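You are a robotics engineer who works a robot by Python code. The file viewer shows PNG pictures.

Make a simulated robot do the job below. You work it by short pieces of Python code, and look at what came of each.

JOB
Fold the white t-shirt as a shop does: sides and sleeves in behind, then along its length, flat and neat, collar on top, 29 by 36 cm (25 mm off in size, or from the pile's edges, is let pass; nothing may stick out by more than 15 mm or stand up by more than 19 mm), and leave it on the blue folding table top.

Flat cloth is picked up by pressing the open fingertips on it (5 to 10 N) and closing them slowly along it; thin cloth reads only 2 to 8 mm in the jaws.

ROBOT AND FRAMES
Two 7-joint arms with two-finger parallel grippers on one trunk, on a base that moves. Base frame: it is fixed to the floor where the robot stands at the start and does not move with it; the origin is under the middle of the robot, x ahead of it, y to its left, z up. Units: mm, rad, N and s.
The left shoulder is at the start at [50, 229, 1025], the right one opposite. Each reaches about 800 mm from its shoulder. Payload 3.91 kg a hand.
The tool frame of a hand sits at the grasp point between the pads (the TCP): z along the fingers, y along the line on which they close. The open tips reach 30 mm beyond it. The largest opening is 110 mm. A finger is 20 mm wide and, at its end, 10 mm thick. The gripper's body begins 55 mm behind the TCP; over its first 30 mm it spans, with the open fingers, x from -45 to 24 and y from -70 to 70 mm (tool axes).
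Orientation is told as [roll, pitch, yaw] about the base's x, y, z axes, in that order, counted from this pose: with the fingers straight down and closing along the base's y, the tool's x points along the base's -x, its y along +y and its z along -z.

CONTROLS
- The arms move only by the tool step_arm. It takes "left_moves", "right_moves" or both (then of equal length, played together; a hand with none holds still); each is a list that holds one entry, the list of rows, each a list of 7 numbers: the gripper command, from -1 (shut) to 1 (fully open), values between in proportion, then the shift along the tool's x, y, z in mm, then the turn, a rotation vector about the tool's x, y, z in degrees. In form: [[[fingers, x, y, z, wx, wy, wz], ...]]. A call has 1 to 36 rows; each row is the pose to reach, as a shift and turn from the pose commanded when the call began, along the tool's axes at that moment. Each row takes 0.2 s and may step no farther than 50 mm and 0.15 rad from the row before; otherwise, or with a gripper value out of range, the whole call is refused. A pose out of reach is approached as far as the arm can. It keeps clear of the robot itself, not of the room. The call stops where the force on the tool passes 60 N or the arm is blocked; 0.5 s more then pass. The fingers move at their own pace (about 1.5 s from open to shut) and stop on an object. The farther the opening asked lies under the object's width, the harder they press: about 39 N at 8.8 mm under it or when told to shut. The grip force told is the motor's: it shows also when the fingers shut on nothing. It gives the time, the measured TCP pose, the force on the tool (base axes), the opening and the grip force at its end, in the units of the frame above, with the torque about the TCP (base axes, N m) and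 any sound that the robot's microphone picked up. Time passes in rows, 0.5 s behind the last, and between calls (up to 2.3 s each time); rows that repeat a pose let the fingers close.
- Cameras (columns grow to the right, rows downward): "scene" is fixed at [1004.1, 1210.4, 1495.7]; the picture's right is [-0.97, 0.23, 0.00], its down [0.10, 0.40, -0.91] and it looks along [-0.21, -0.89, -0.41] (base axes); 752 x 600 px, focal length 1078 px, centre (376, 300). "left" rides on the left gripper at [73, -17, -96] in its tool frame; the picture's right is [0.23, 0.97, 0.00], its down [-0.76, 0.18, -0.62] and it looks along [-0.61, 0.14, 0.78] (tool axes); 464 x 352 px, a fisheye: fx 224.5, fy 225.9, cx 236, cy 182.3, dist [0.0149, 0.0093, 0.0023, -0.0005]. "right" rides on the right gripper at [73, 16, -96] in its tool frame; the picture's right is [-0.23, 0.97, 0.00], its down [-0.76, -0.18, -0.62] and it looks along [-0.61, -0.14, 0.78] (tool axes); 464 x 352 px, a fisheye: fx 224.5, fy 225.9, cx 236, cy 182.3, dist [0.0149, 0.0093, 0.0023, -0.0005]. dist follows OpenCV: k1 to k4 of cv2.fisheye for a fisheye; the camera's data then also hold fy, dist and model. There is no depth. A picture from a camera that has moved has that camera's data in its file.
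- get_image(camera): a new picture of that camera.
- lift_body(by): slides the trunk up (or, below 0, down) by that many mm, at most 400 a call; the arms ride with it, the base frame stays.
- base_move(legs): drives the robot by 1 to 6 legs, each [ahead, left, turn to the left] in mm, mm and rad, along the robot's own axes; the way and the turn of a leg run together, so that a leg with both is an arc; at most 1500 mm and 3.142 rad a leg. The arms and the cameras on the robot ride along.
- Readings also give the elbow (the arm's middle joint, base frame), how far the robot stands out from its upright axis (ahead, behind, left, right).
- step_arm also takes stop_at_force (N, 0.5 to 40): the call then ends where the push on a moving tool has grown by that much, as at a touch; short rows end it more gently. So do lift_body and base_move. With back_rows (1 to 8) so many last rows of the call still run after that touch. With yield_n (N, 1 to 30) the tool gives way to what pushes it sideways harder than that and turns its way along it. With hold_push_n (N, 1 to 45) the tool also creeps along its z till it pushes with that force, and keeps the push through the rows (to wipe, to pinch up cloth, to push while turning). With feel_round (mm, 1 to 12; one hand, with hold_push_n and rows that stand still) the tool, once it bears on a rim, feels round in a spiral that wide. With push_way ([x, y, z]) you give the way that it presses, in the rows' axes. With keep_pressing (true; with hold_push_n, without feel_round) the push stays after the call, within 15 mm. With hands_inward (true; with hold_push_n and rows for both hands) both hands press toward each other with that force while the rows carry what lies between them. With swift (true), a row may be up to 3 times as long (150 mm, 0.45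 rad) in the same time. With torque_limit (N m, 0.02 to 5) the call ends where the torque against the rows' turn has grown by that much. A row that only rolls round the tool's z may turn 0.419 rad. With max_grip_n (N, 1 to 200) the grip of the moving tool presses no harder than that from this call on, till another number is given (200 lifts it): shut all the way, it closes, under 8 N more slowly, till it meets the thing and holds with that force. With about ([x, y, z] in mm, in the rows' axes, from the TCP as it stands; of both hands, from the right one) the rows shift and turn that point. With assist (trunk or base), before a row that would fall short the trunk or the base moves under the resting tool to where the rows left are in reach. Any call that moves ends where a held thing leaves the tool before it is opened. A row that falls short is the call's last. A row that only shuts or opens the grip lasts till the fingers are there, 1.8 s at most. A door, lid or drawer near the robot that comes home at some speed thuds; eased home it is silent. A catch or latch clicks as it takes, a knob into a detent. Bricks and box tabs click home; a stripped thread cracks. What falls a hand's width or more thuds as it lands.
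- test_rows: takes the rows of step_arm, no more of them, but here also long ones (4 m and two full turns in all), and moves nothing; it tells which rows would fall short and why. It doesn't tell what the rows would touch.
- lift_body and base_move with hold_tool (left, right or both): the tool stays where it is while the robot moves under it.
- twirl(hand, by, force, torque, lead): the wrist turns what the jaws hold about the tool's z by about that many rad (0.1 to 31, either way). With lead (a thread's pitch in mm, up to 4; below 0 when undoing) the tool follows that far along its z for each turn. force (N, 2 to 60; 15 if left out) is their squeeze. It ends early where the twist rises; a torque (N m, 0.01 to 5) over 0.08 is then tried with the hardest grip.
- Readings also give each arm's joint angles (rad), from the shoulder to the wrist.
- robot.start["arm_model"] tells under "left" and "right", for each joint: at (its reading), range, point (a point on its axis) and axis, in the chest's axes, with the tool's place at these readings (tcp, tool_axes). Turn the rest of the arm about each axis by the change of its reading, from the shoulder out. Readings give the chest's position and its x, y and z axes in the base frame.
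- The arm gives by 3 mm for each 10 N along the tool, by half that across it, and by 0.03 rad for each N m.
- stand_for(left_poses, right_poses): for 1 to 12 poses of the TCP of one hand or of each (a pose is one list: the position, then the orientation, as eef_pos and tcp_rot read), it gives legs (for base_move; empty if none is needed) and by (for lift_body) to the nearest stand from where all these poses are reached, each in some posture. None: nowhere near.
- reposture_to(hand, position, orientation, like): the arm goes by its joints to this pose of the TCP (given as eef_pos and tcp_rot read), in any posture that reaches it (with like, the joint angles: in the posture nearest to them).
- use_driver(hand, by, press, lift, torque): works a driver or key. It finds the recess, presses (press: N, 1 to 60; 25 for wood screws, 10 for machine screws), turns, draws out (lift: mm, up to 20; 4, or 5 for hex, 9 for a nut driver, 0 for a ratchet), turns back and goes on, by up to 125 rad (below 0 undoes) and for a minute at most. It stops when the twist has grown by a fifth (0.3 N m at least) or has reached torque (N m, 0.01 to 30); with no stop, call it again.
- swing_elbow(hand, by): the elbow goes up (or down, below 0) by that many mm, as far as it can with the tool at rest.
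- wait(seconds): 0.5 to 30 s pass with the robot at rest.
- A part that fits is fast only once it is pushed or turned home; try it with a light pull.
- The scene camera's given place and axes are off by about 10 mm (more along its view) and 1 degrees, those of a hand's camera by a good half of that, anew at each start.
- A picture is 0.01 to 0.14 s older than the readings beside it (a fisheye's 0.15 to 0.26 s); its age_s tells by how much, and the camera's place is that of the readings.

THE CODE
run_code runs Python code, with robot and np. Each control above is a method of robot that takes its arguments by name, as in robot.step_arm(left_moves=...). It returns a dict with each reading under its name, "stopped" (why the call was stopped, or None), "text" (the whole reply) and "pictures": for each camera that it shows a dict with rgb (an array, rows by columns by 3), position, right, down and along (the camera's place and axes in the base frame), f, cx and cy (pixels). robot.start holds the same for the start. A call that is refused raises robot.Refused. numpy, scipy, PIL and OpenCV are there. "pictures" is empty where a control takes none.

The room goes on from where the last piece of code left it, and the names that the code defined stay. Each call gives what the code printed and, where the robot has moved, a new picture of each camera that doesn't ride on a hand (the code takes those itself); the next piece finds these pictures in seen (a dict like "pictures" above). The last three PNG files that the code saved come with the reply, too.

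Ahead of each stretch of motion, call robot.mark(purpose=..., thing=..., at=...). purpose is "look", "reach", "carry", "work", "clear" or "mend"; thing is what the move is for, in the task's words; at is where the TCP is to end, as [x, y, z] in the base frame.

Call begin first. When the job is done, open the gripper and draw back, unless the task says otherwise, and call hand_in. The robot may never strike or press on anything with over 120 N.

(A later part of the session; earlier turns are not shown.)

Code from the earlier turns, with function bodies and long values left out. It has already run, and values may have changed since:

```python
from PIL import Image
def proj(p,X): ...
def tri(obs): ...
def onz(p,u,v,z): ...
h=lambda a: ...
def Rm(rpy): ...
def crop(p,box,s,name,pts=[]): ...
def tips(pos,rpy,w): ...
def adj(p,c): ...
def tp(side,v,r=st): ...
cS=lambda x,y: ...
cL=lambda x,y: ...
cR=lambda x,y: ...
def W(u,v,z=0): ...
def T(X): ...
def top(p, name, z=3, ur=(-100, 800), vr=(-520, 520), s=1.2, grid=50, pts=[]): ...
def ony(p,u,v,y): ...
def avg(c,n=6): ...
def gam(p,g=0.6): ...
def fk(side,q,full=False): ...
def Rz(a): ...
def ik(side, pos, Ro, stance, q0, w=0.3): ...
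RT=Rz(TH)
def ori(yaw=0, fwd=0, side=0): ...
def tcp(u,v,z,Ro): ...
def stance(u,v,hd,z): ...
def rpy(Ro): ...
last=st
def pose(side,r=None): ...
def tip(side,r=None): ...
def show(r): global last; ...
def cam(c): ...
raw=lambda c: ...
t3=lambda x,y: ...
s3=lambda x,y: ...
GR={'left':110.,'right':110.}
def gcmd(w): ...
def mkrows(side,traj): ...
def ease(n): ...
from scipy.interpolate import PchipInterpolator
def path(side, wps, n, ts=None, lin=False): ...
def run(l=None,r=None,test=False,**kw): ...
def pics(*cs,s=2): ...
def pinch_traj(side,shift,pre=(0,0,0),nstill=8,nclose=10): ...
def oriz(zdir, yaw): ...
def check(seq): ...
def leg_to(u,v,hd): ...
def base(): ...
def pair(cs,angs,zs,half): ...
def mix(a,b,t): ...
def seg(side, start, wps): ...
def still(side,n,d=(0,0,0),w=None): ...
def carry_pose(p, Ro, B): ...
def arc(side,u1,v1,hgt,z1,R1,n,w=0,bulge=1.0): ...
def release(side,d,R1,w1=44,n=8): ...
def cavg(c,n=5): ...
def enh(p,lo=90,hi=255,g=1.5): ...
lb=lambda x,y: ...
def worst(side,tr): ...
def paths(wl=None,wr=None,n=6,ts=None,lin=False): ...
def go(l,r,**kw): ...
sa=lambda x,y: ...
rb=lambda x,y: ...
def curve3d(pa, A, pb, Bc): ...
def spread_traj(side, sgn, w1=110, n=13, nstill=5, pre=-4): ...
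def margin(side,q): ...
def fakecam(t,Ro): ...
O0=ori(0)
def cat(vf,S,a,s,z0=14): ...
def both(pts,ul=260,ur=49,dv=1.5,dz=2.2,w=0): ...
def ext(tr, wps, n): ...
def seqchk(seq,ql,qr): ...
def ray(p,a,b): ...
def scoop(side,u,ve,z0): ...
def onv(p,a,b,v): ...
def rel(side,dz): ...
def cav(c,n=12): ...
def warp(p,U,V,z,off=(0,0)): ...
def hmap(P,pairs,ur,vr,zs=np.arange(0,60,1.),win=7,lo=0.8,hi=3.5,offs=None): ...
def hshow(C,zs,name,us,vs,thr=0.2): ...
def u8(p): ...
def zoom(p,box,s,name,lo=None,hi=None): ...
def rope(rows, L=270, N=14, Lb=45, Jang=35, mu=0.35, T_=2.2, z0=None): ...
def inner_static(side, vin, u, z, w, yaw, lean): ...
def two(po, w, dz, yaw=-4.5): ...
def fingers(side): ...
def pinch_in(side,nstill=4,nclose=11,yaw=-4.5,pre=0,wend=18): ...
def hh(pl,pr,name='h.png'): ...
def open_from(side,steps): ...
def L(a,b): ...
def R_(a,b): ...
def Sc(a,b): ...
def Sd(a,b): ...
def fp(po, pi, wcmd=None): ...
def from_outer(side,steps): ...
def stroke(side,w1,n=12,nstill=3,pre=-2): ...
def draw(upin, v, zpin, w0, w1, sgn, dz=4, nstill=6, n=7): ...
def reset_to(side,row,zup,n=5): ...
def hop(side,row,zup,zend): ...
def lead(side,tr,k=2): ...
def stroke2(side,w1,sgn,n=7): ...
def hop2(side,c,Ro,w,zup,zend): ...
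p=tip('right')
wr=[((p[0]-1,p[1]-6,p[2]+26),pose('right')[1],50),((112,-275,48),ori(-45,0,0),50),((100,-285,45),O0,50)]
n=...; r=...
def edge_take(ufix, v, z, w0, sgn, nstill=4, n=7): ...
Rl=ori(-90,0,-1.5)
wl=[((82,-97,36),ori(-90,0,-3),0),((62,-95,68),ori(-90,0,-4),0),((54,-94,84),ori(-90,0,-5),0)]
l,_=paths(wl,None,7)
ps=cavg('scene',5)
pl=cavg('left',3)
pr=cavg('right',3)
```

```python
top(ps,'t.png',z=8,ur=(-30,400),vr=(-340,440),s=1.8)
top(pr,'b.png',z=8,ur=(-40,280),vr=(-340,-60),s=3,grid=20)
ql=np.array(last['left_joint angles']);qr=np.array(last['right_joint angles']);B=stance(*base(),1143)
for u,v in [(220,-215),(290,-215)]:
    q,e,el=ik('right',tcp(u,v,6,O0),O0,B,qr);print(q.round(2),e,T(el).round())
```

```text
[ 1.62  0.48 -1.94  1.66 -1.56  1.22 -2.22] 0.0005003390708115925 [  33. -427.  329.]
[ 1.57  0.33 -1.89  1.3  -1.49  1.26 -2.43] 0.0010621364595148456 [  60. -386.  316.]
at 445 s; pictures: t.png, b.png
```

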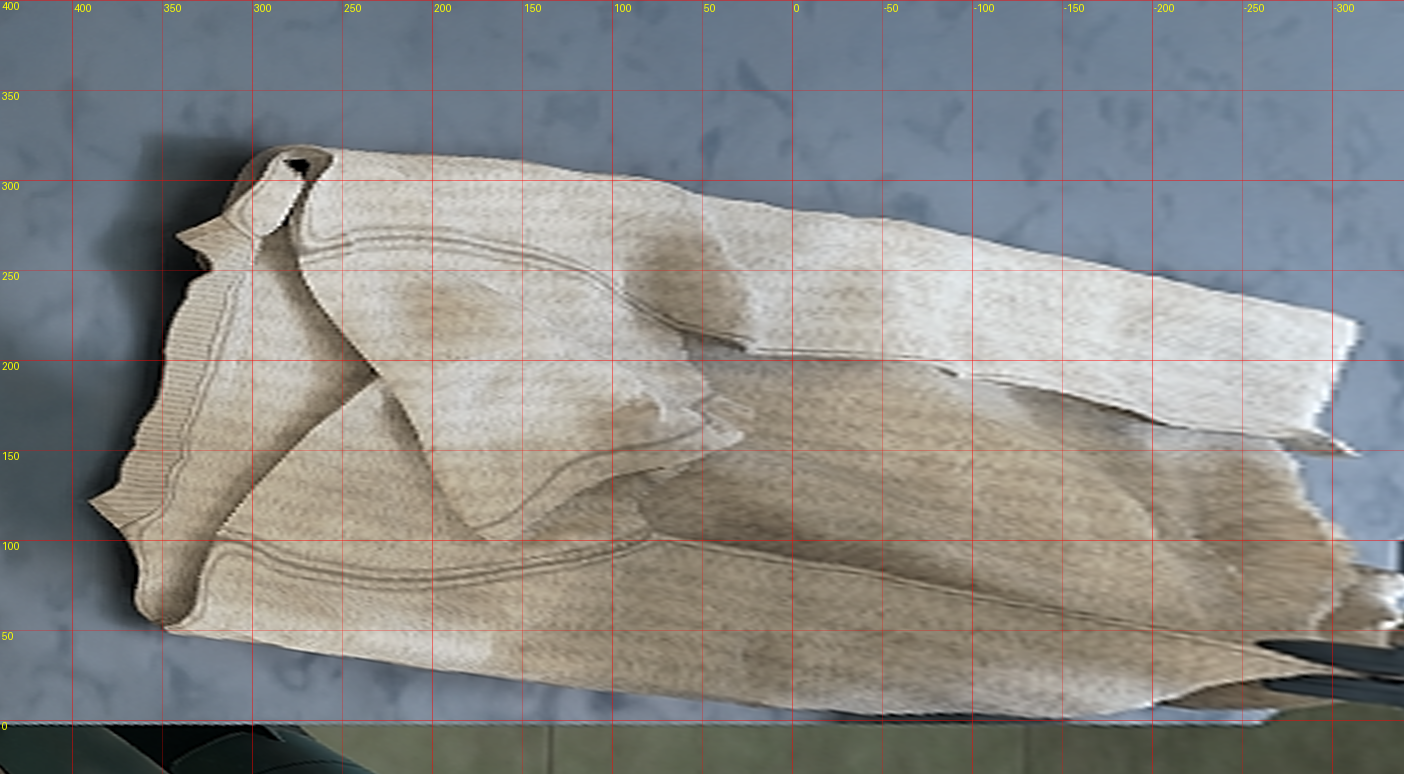

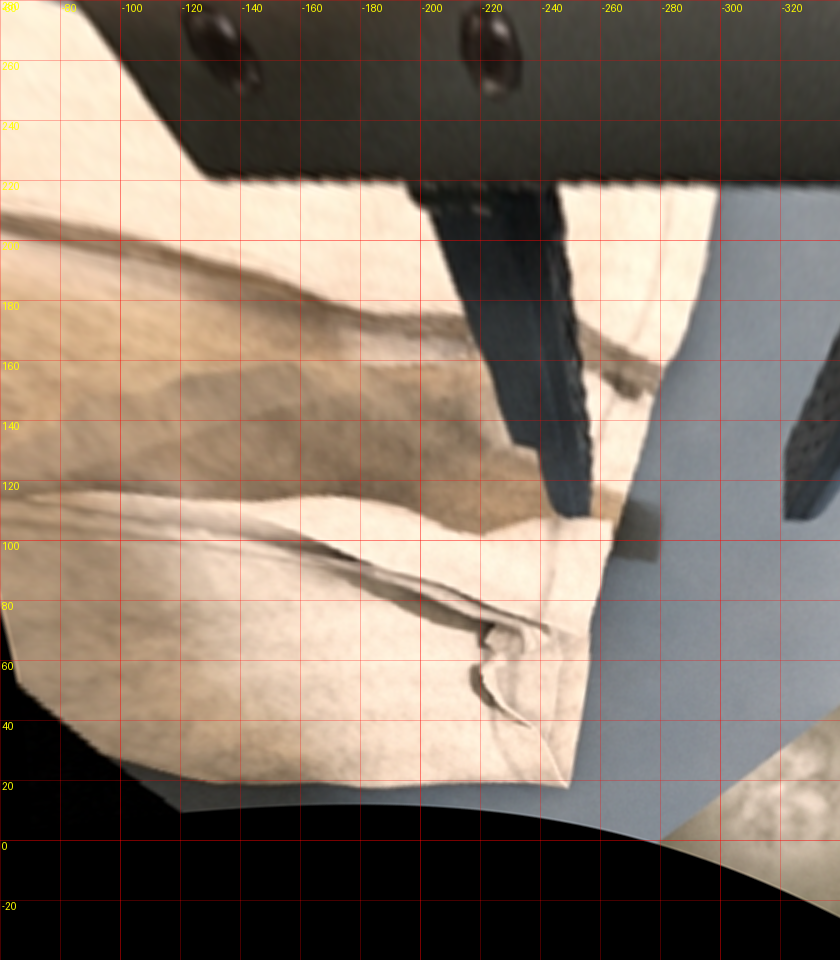

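```python
robot.mark(purpose='mend',thing='white t-shirt: draw the hem half back straight',at=tcp(286,-214,4,O0).tolist())
Ra_=ori(-10,0,0)
_,r=paths(None,[((150,-255,50),ori(-5,0,0),75),((203,-216,30),Ra_,98),((206,-214,5),Ra_,98)],7)
o=go(None,r)
n=12;s=np.clip(ease(n),0,1)
r=[(np.array([206,-214,2.6]),Ra_,98)]+[(np.array([206+79*t,-214,2.6]),ori(-10+8*t,0,0),98) for t in s]
f=PchipInterpolator([0,0.3,0.7,1],np.array([tip('left'),(66,-95,66),(82,-97,34),(88,-97,8)]))
l=[(tip('left'),pose('left')[1],0)]+[(f(t),ori(-90,0,-5+3.5*t),0) for t in s]
o=go(l,r)
ps=cavg('scene',5);pl=cavg('left',3);pr=cavg('right',3);hh(pl,pr)
top(ps,'t.png',z=8,ur=(-30,400),vr=(-340,440),s=1.8)
```

```text
every row is in reach
t 446.5 stopped None base [272.6, 6.4, -0.47] chest [272.5, 7.6, 1141.0]
  left tip [ 53.4 -93.3  82.4] F [0.2, 0.7, -0.4] w 3.6 g 23.5 q [ 1.52  0.19 -1.6   2.05  1.59 -1.52  0.54] el [211. 174. 306.]
  right tip [ 206.  -213.5    4.8] F [-0.6, 0.1, 2.2] w 97.4 g 0.0 q [ 1.65  0.5  -1.98  1.72 -1.55  1.2  -2.01] el [  29. -429.  336.]
["right joints allow a turn about the tool's z of: [4.887, -0.873]"]
every row is in reach
t 449.9 stopped None base [272.7, 6.4, -0.47] chest [272.1, 7.5, 1142.9]
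  left tip [ 88.1 -97.4   9.1] F [0.7, -0.3, 2.2] w 3.6 g 23.9 q [ 1.43  0.19 -1.76  1.95  1.38 -1.41  0.46] el [209. 176. 277.]
  right tip [ 284.  -213.3    3.8] F [-2.0, 1.3, 2.7] w 97.4 g 0.1 q [ 1.58  0.34 -1.92  1.33 -1.47  1.24 -2.38] el [  59. -388.  320.]
["left joints allow a turn about the tool's z of: [3.491, -2.793]", "right joints allow a turn about the tool's z of: [5.411, -0.524]"]
at 450 s; pictures: scene, h.png, t.png
```

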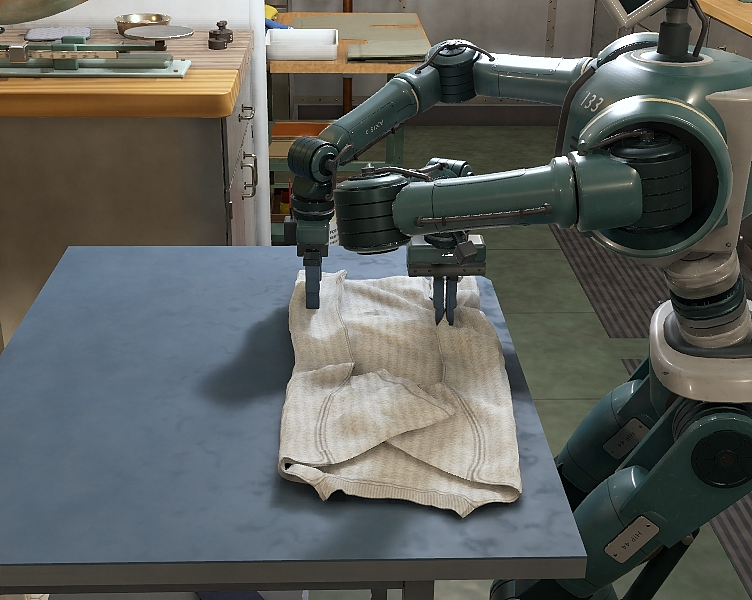

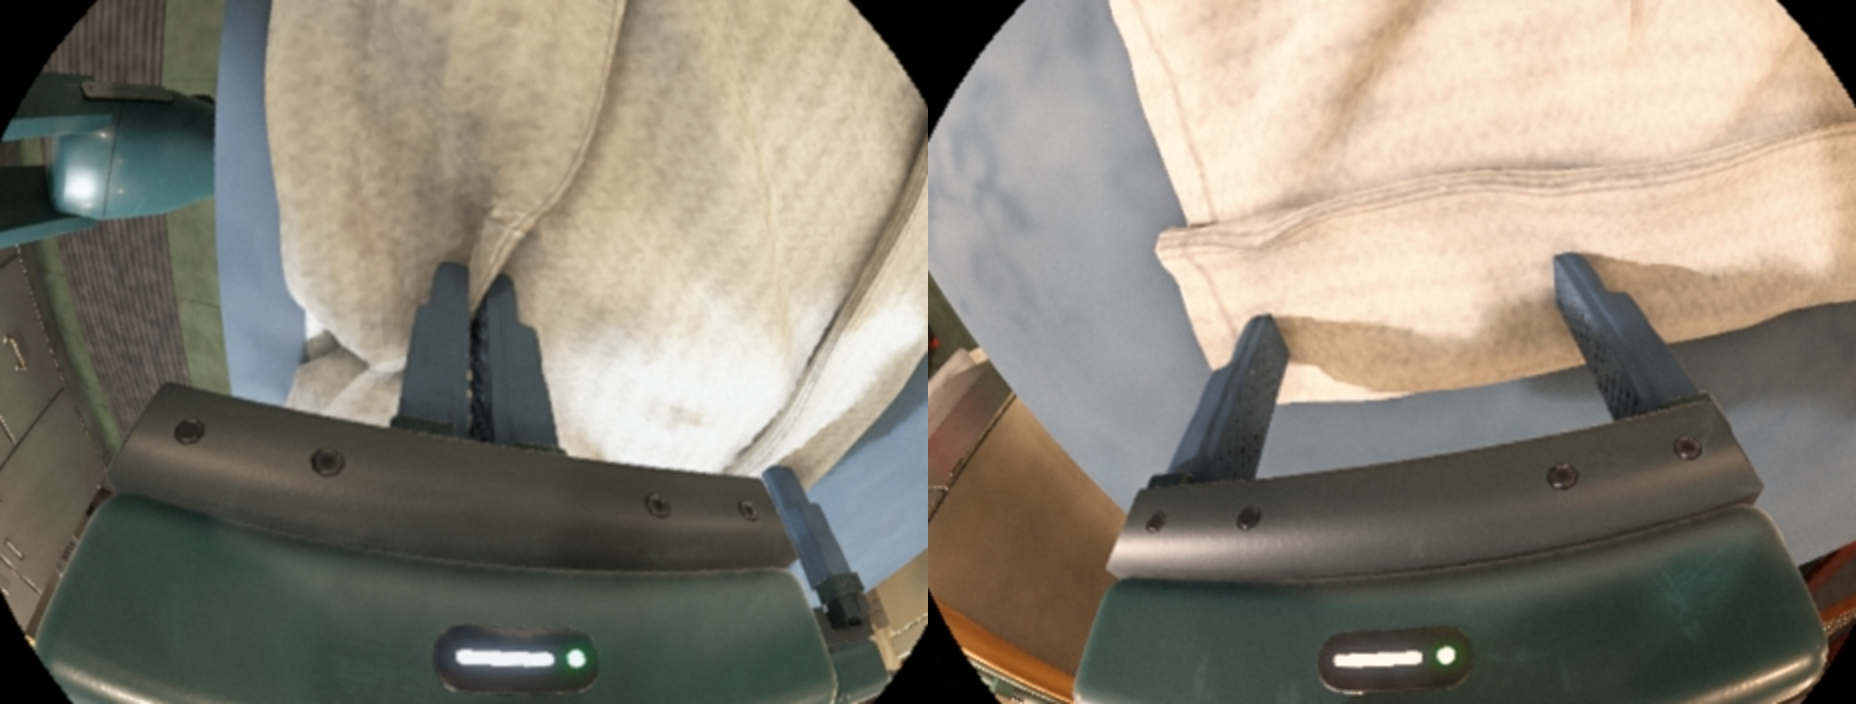

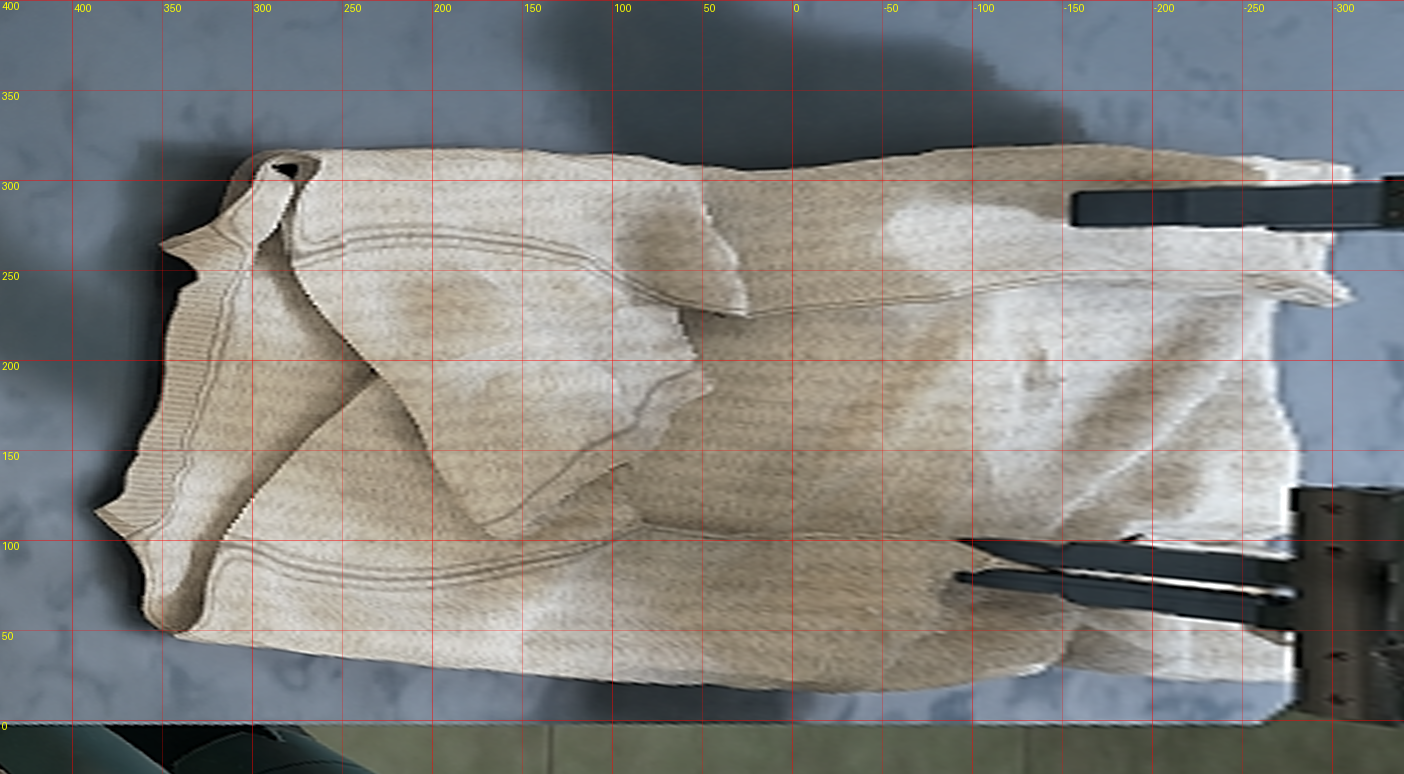

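```python
pi,po=fingers('left');print(pi,po)
Rl=ori(-90,0,-3);y=RT.T@Rl[:,1]
l=[(np.array([po[0],po[1],6.3])+y*w/2,Rl,w) for w in (4,13,17,20,20)]
l[0]=(l[0][0],Rl,0)
o=run(l,None)
ps=cavg('scene',5);pl=cavg('left',3);crop(pl,(100,10,370,230),4,'a.png');crop(ps,(360,255,530,400),6,'c.png')
```

```text
[ 89.936 -97.429   9.069] [ 86.337 -97.429   9.145]
t 451.1 stopped None base [272.6, 6.4, -0.47] chest [272.0, 7.7, 1142.9]
  left tip [ 94.3 -97.6   6.6] F [-1.6, 0.9, 5.7] w 20.4 g 0.8 q [ 1.42  0.21 -1.75  1.92  1.42 -1.4   0.4 ] el [208. 181. 273.]
  right tip [ 284.3 -213.4    3.8] F [-0.9, 1.7, 2.6] w 97.4 g 0.0 q [ 1.58  0.34 -1.92  1.33 -1.47  1.23 -2.38] el [  58. -388.  320.]
["left joints allow a turn about the tool's z of: [3.316, -2.618]"]
at 451 s; pictures: scene, a.png, c.png
```

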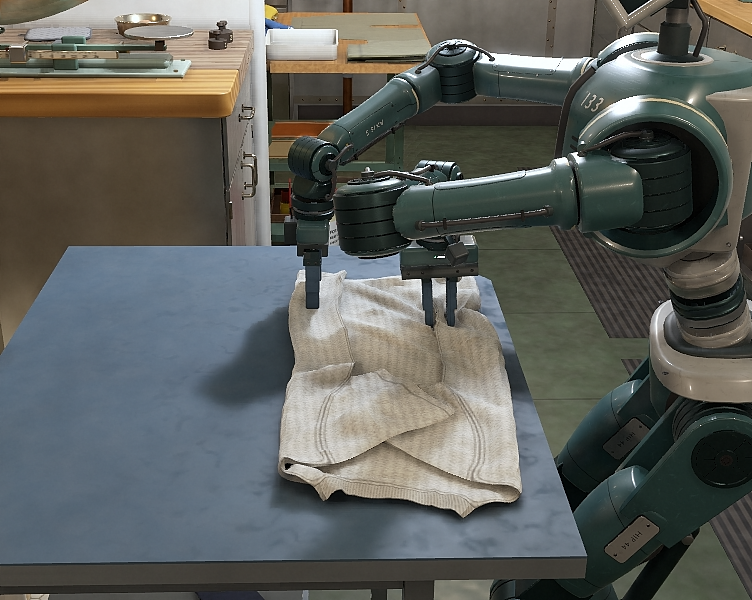

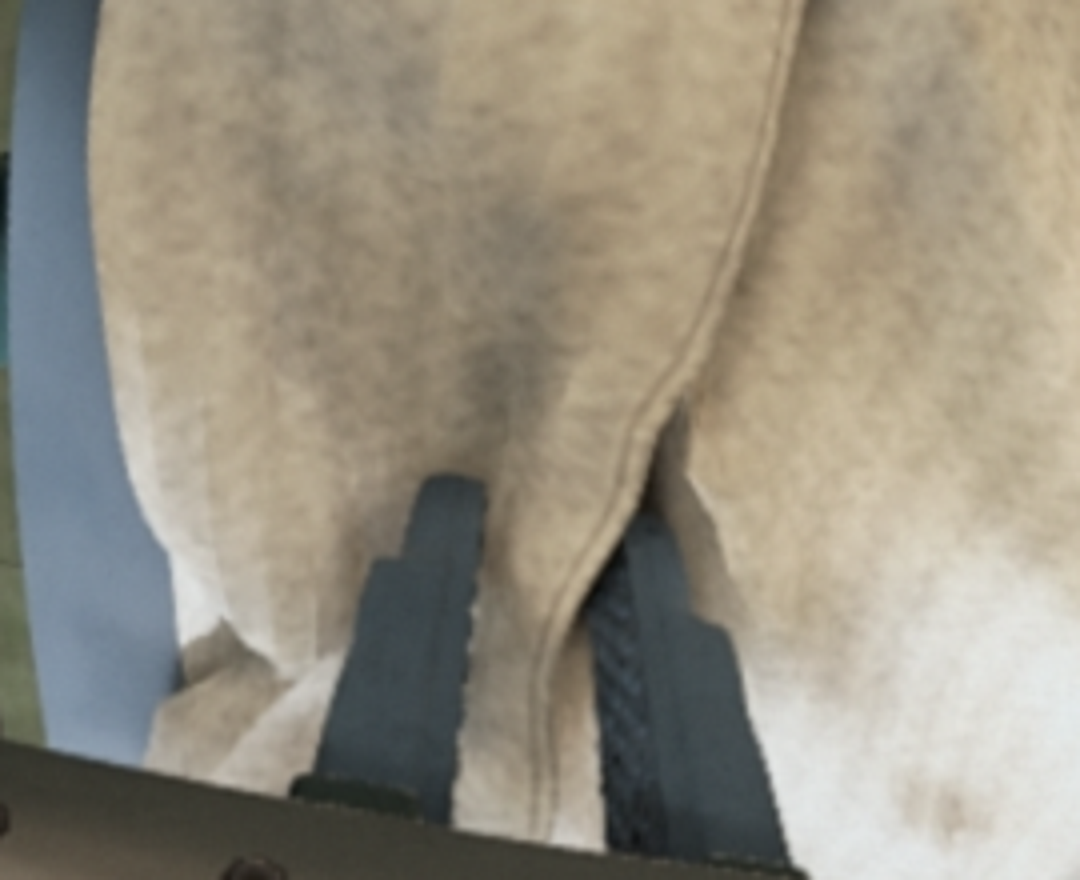

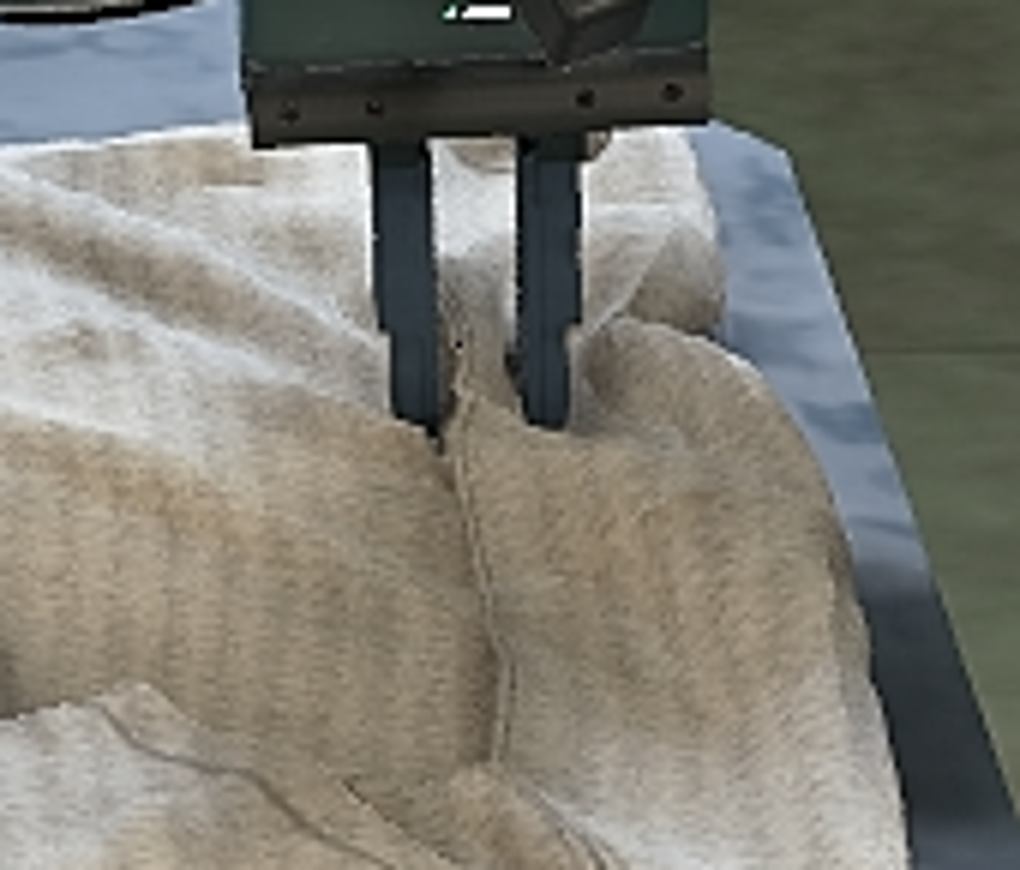

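```python
robot.mark(purpose='mend',thing='white t-shirt: lay the near flap further in',at=tcp(115,-97,12,ori(-90,0,-20)).tolist())
R0_=ori(-90,0,0);off=2.0
l=[((94.5,-97,12+off),ori(-90,0,-1),20),((93,-97,13+off),R0_,14)]+[((90,-97,13+off),R0_,0)]*4+[((89,-97,20+off),R0_,0),((85,-97,30+off),R0_,0),((80,-97,38+off),R0_,0)]
o=go(l,None)
ps=cavg('scene',5);pl=cavg('left',3);crop(pl,(100,10,370,230),4,'a.png');crop(ps,(360,255,530,400),6,'c.png')
```

```text
every row is in reach
t 453.3 stopped None base [272.7, 6.4, -0.47] chest [272.3, 7.5, 1142.8]
  left tip [ 81.5 -96.7  38.1] F [1.3, -0.8, -0.4] w 3.4 g 23.8 q [ 1.48  0.18 -1.71  2.    1.42 -1.48  0.52] el [210. 171. 292.]
  right tip [ 284.2 -213.7    3.8] F [-1.5, 2.1, 2.9] w 97.4 g 0.1 q [ 1.58  0.34 -1.92  1.34 -1.47  1.24 -2.38] el [  58. -389.  320.]
["left joints allow a turn about the tool's z of: [3.491, -2.618]"]
at 453 s; pictures: scene, a.png, c.png
```

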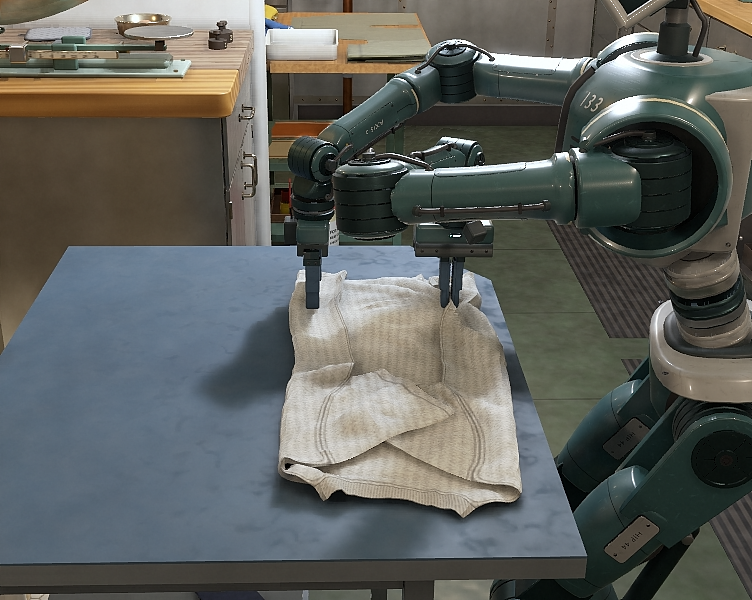

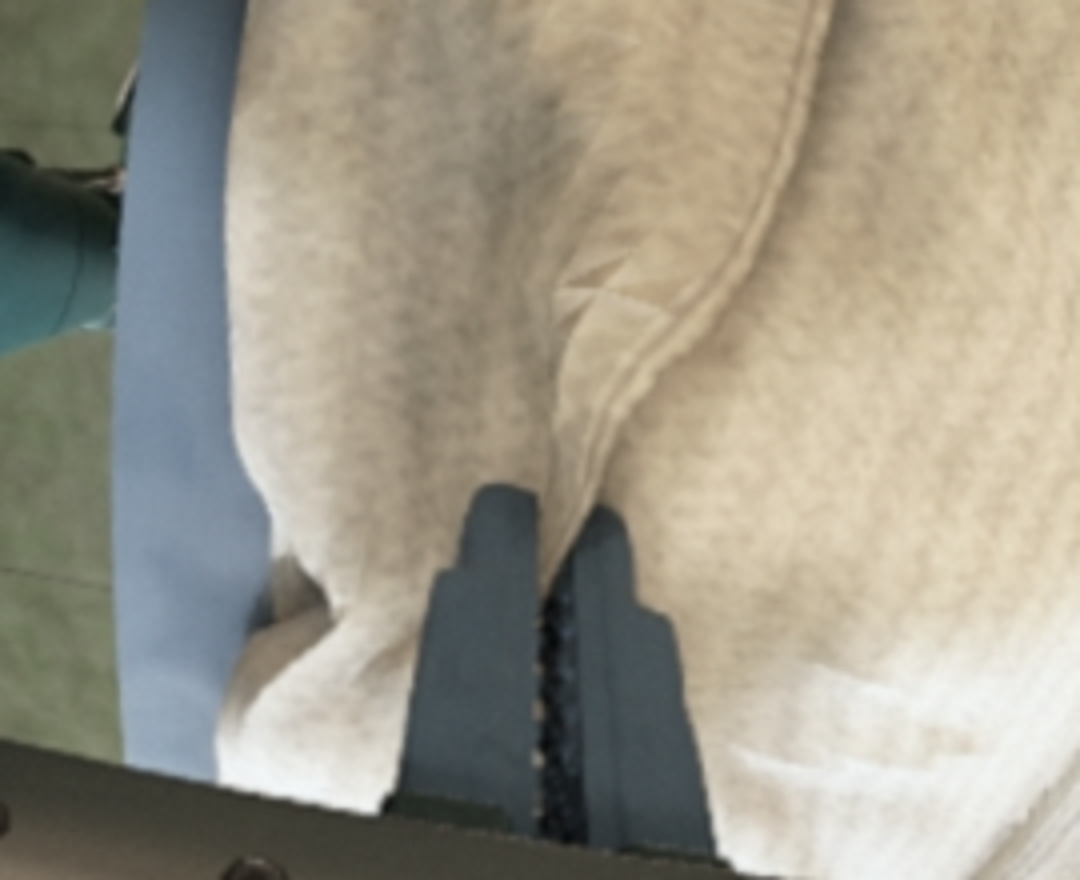

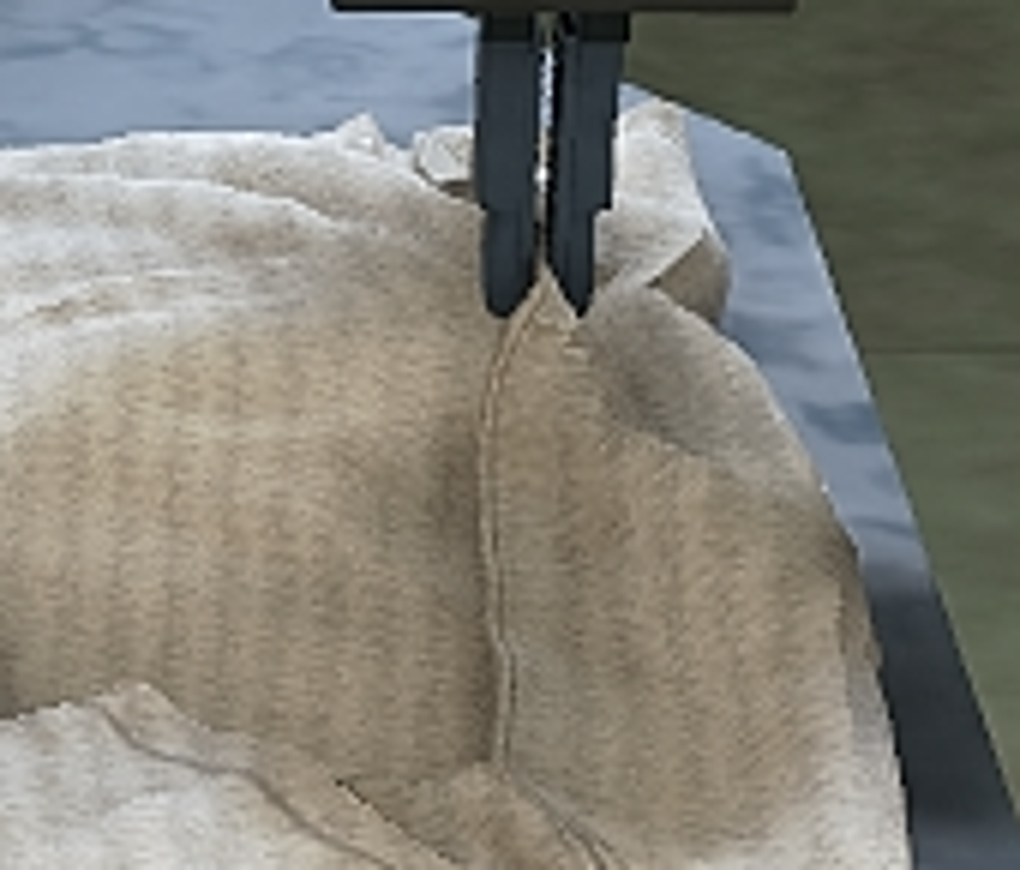

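```python
p=tip('left')
l=[(p,R0_,0)]*3+[((p[0]-3*i,p[1],p[2]+3.5*i),R0_,0) for i in range(1,6)]
o=run(l,None,max_grip_n=1.2)
ps=cavg('scene',5);pl=cavg('left',3);crop(pl,(100,10,370,230),4,'a.png');crop(ps,(360,245,530,400),6,'c.png')
```

```text
t 455.3 stopped None base [272.6, 6.4, -0.47] chest [272.3, 7.4, 1142.8]
  left tip [ 67.2 -96.9  55.6] F [2.2, -1.3, -0.8] w 5.0 g 4.1 q [ 1.5   0.17 -1.67  2.04  1.46 -1.5   0.56] el [209. 167. 299.]
  right tip [ 283.9 -213.7    3.7] F [-2.4, 2.3, 3.3] w 97.4 g 0.0 q [ 1.58  0.34 -1.92  1.34 -1.47  1.24 -2.38] el [  58. -389.  320.]
["left joints allow a turn about the tool's z of: [3.491, -2.443]"]
at 456 s; pictures: scene, a.png, c.png
```

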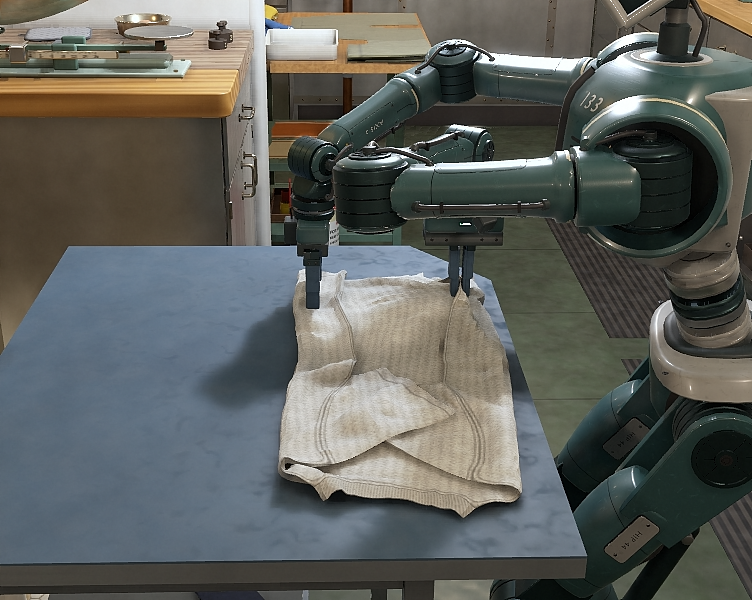

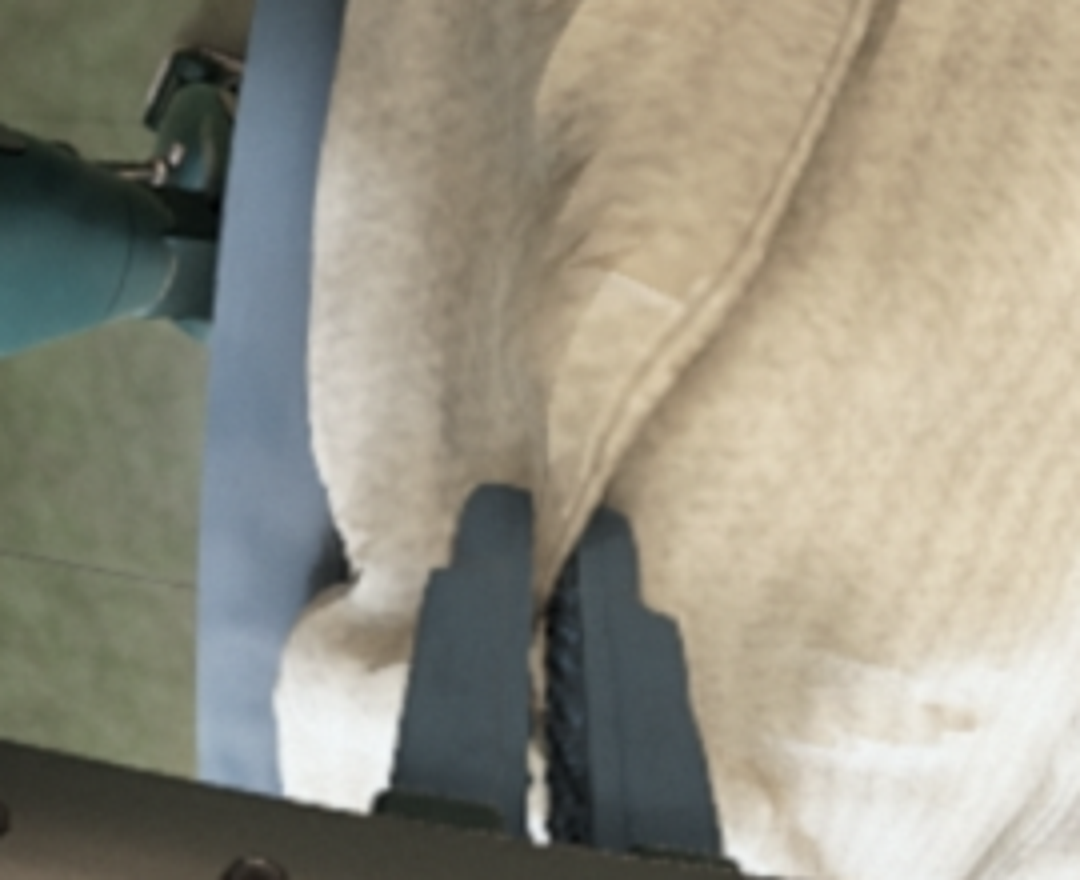

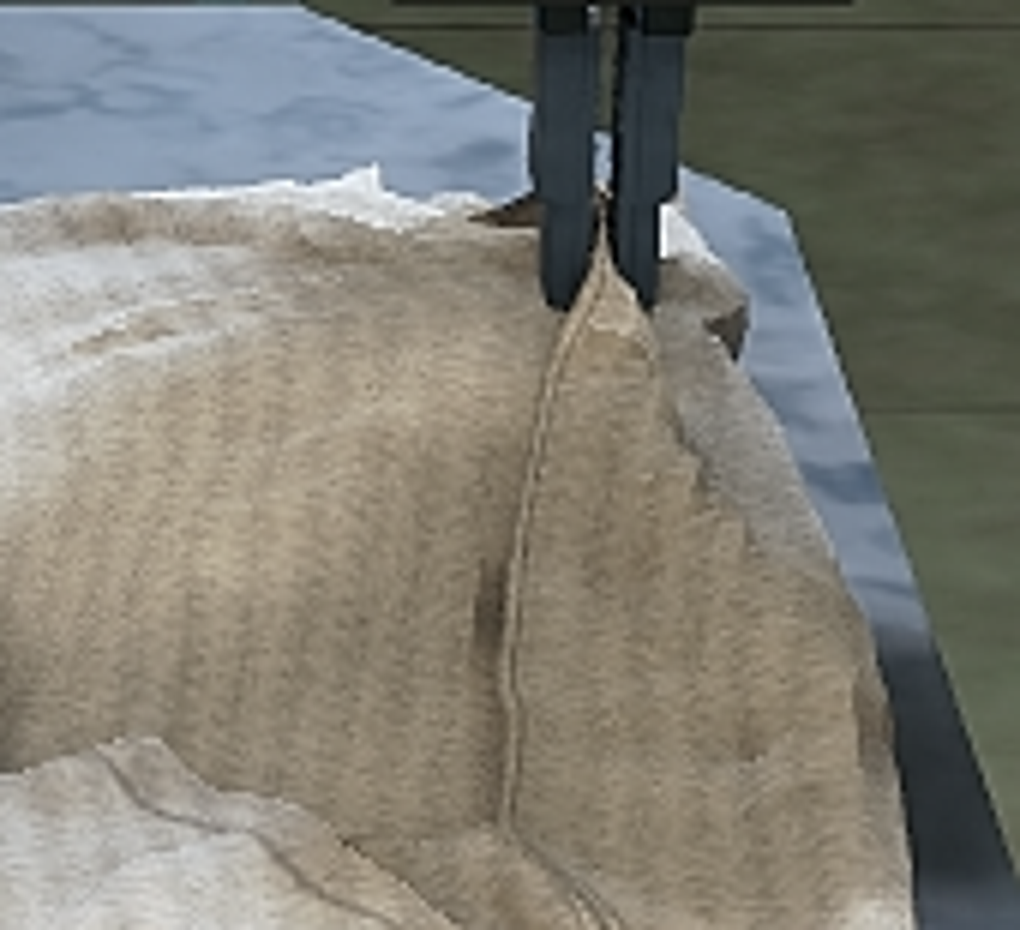

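```python
robot.mark(purpose='mend',thing='white t-shirt: set the near flap down and draw the ridge out',at=tcp(100,-97,9,ori(-90,0,7)).tolist())
l,_=paths([((82,-97,30),R0_,0),((89,-97,7.5),ori(-90,0,3),0)],None,5)
Rl=ori(-90,0,8);y=RT.T@Rl[:,1];po=np.array([87,-97,7.0])
l+=[(po+y*w/2,Rl,w) for w in (13,22,32,42,50,54,54,54,54)]
pr0=np.array([284,-213.7,2.6]);Rr=ori(-2,0,0);p=tip('right')
# the right hand's command stands 1.2 mm under its reading
r=[(np.array([p[0],p[1],p[2]-0.5]),pose('right')[1],98)]*(len(l)-7)+[(np.array([p[0]+24*t,p[1]-4*t,p[2]-0.5]),pose('right')[1],98) for t in np.clip(ease(7),0,1)]
o=run(l,r,max_grip_n=25)
ps=cavg('scene',5);pl=cavg('left',3);crop(pl,(100,10,370,230),4,'a.png');crop(ps,(360,245,530,400),6,'c.png')
top(ps,'t.png',z=8,ur=(-30,400),vr=(-340,440),s=1.8)
```

```text
t 458.9 stopped None base [272.6, 6.4, -0.47] chest [272.0, 7.6, 1142.6]
  left tip [112.3 -96.9  12.1] F [-0.5, 0.1, 3.5] w 53.8 g 0.0 q [ 1.48  0.18 -1.8   1.98  1.27 -1.44  0.52] el [210. 171. 290.]
  right tip [ 307.7 -218.     3.5] F [-2.1, 1.8, 3.0] w 97.4 g 0.5 q [ 1.56  0.29 -1.9   1.19 -1.45  1.25 -2.47] el [  66. -374.  313.]
["left joints allow a turn about the tool's z of: [3.491, -2.793]", "right joints allow a turn about the tool's z of: [5.585, -0.524]"]
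at 459 s; pictures: scene, a.png, c.png, t.png
```

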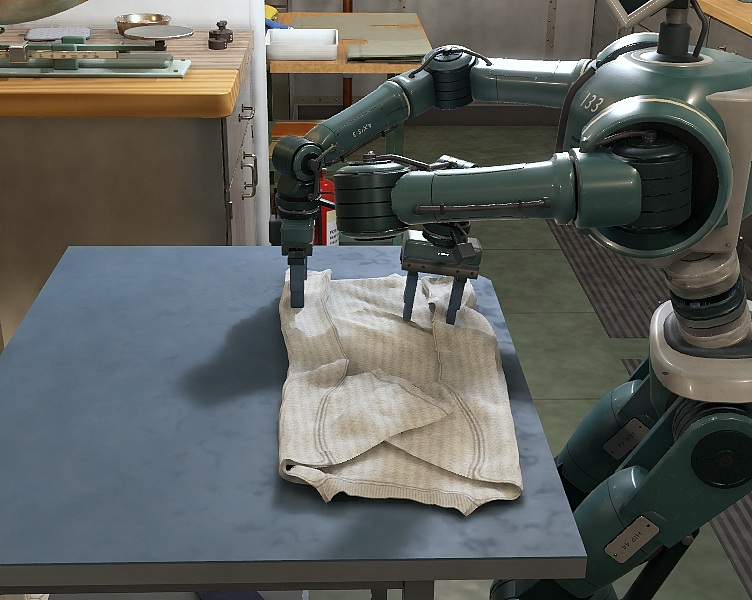

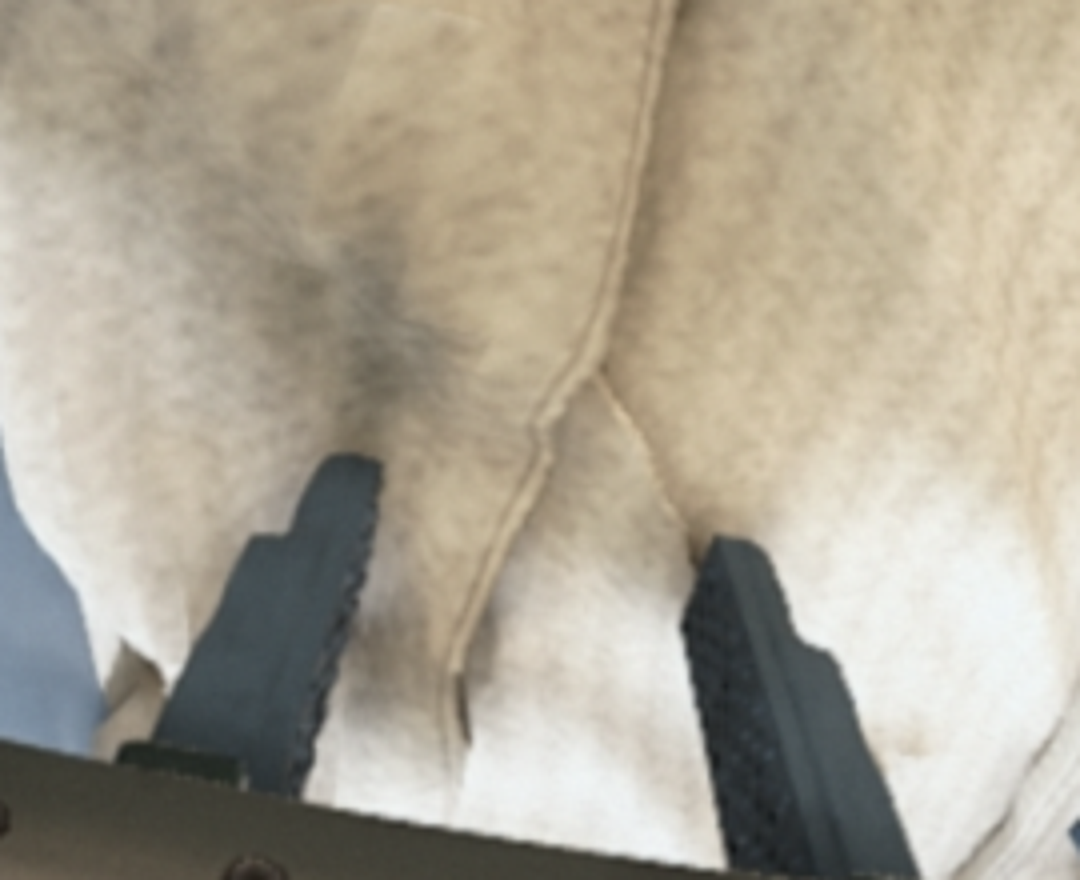

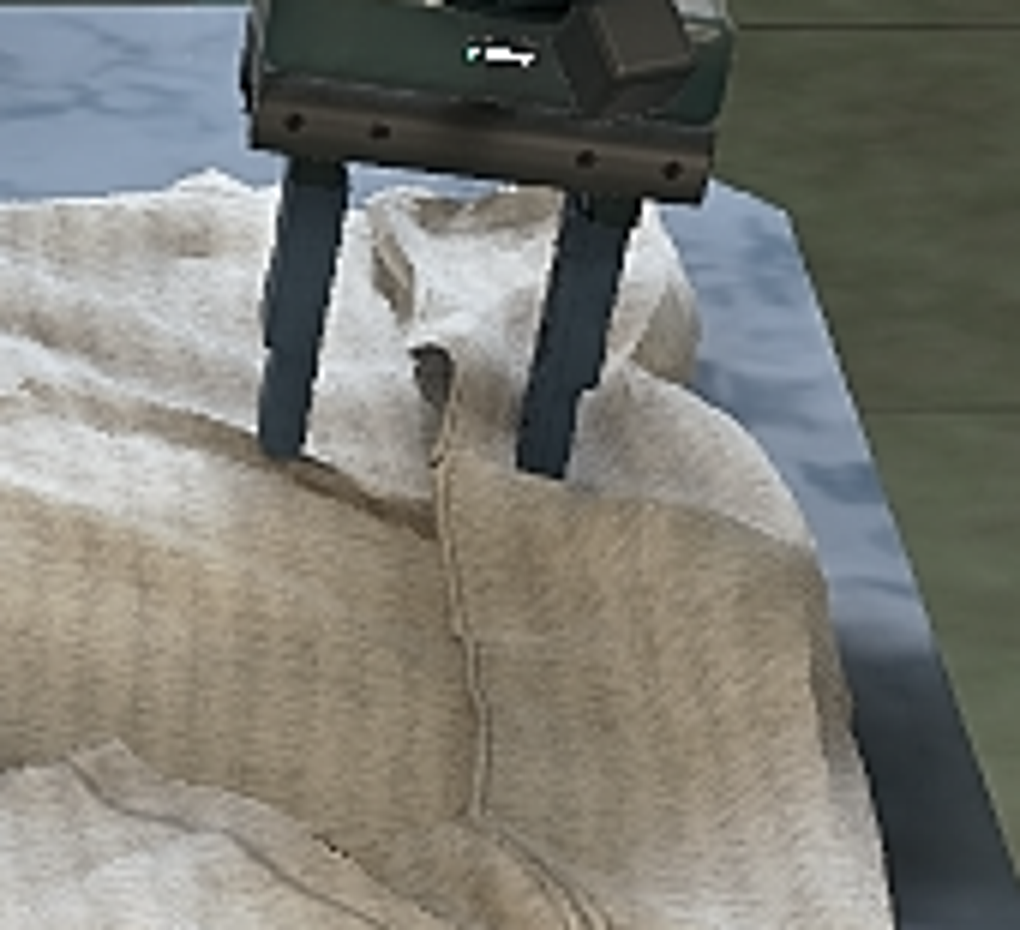

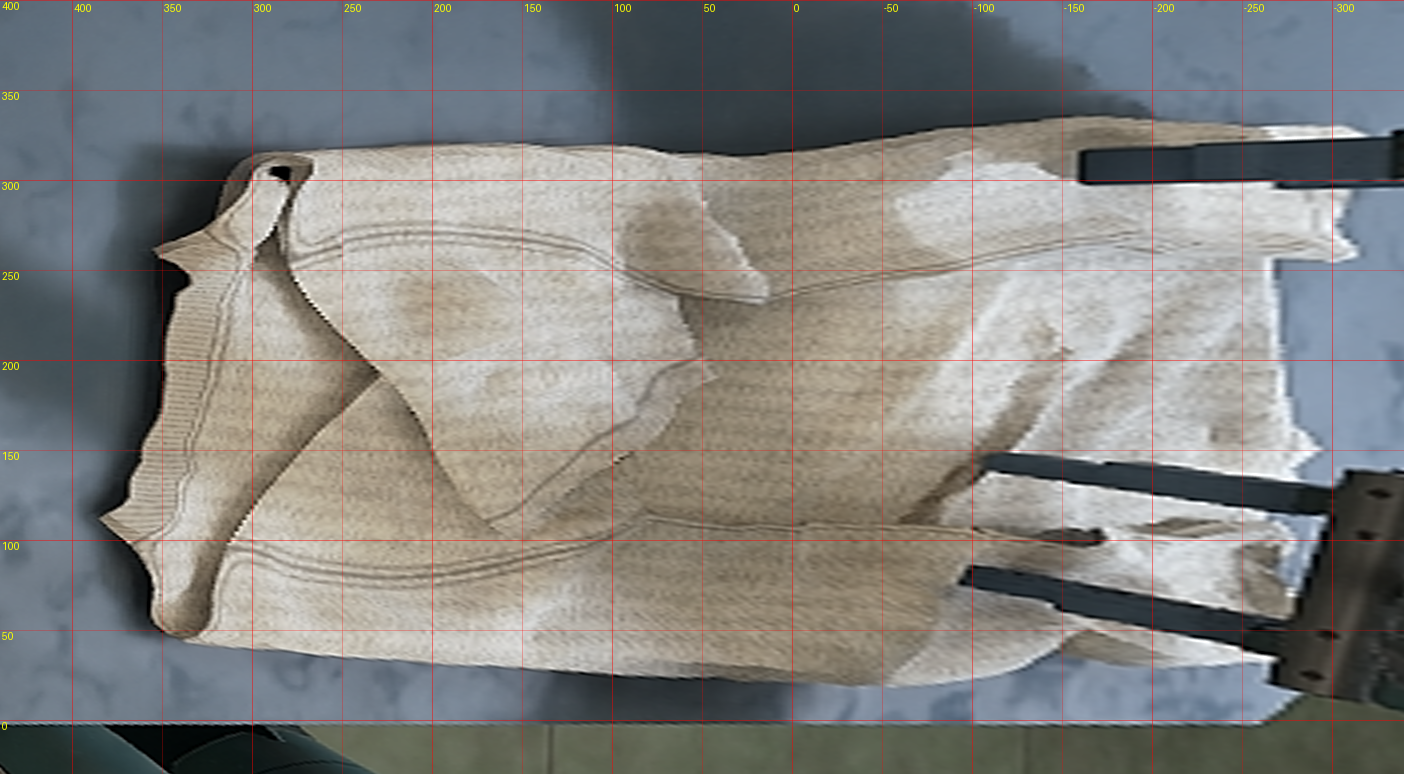

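```python
robot.mark(purpose='mend',thing='white t-shirt: take the near hem corner',at=tcp(80,-250,8,O0).tolist())
p=tip('right')
_,r=paths(None,[((p[0]-3,p[1]-3,32),pose('right')[1],94),((215,-258,52),ori(-2,0,0),70),((100,-262,50),ori(0,0,0),56),((82,-260,42),ori(0,0,0),56)],10)
o=go(None,r)
ps=cavg('scene',5);pr=cavg('right',5);crop(pr,(130,20,390,230),4,'a.png')
top(pr,'b.png',z=8,ur=(0,200),vr=(-320,-100),s=4,grid=10)
top(ps,'t.png',z=8,ur=(-30,400),vr=(-340,440),s=1.8)
```

```text
every row is in reach
t 461.4 stopped None base [272.7, 6.4, -0.47] chest [272.3, 7.5, 1143.1]
  left tip [112.3 -96.9  12. ] F [-0.7, 0.3, 3.4] w 54.0 g 0.0 q [ 1.48  0.18 -1.8   1.98  1.26 -1.44  0.52] el [210. 171. 290.]
  right tip [  82.7 -260.2   40.9] F [-0.1, 0.7, 0.1] w 55.4 g 0.0 q [ 1.77  0.88 -2.03  2.25 -1.67  1.26 -2.04] el [ -64. -504.  355.]
["right joints allow a turn about the tool's z of: [5.061, -0.873]"]
at 461 s; pictures: scene, a.png, b.png, t.png
```

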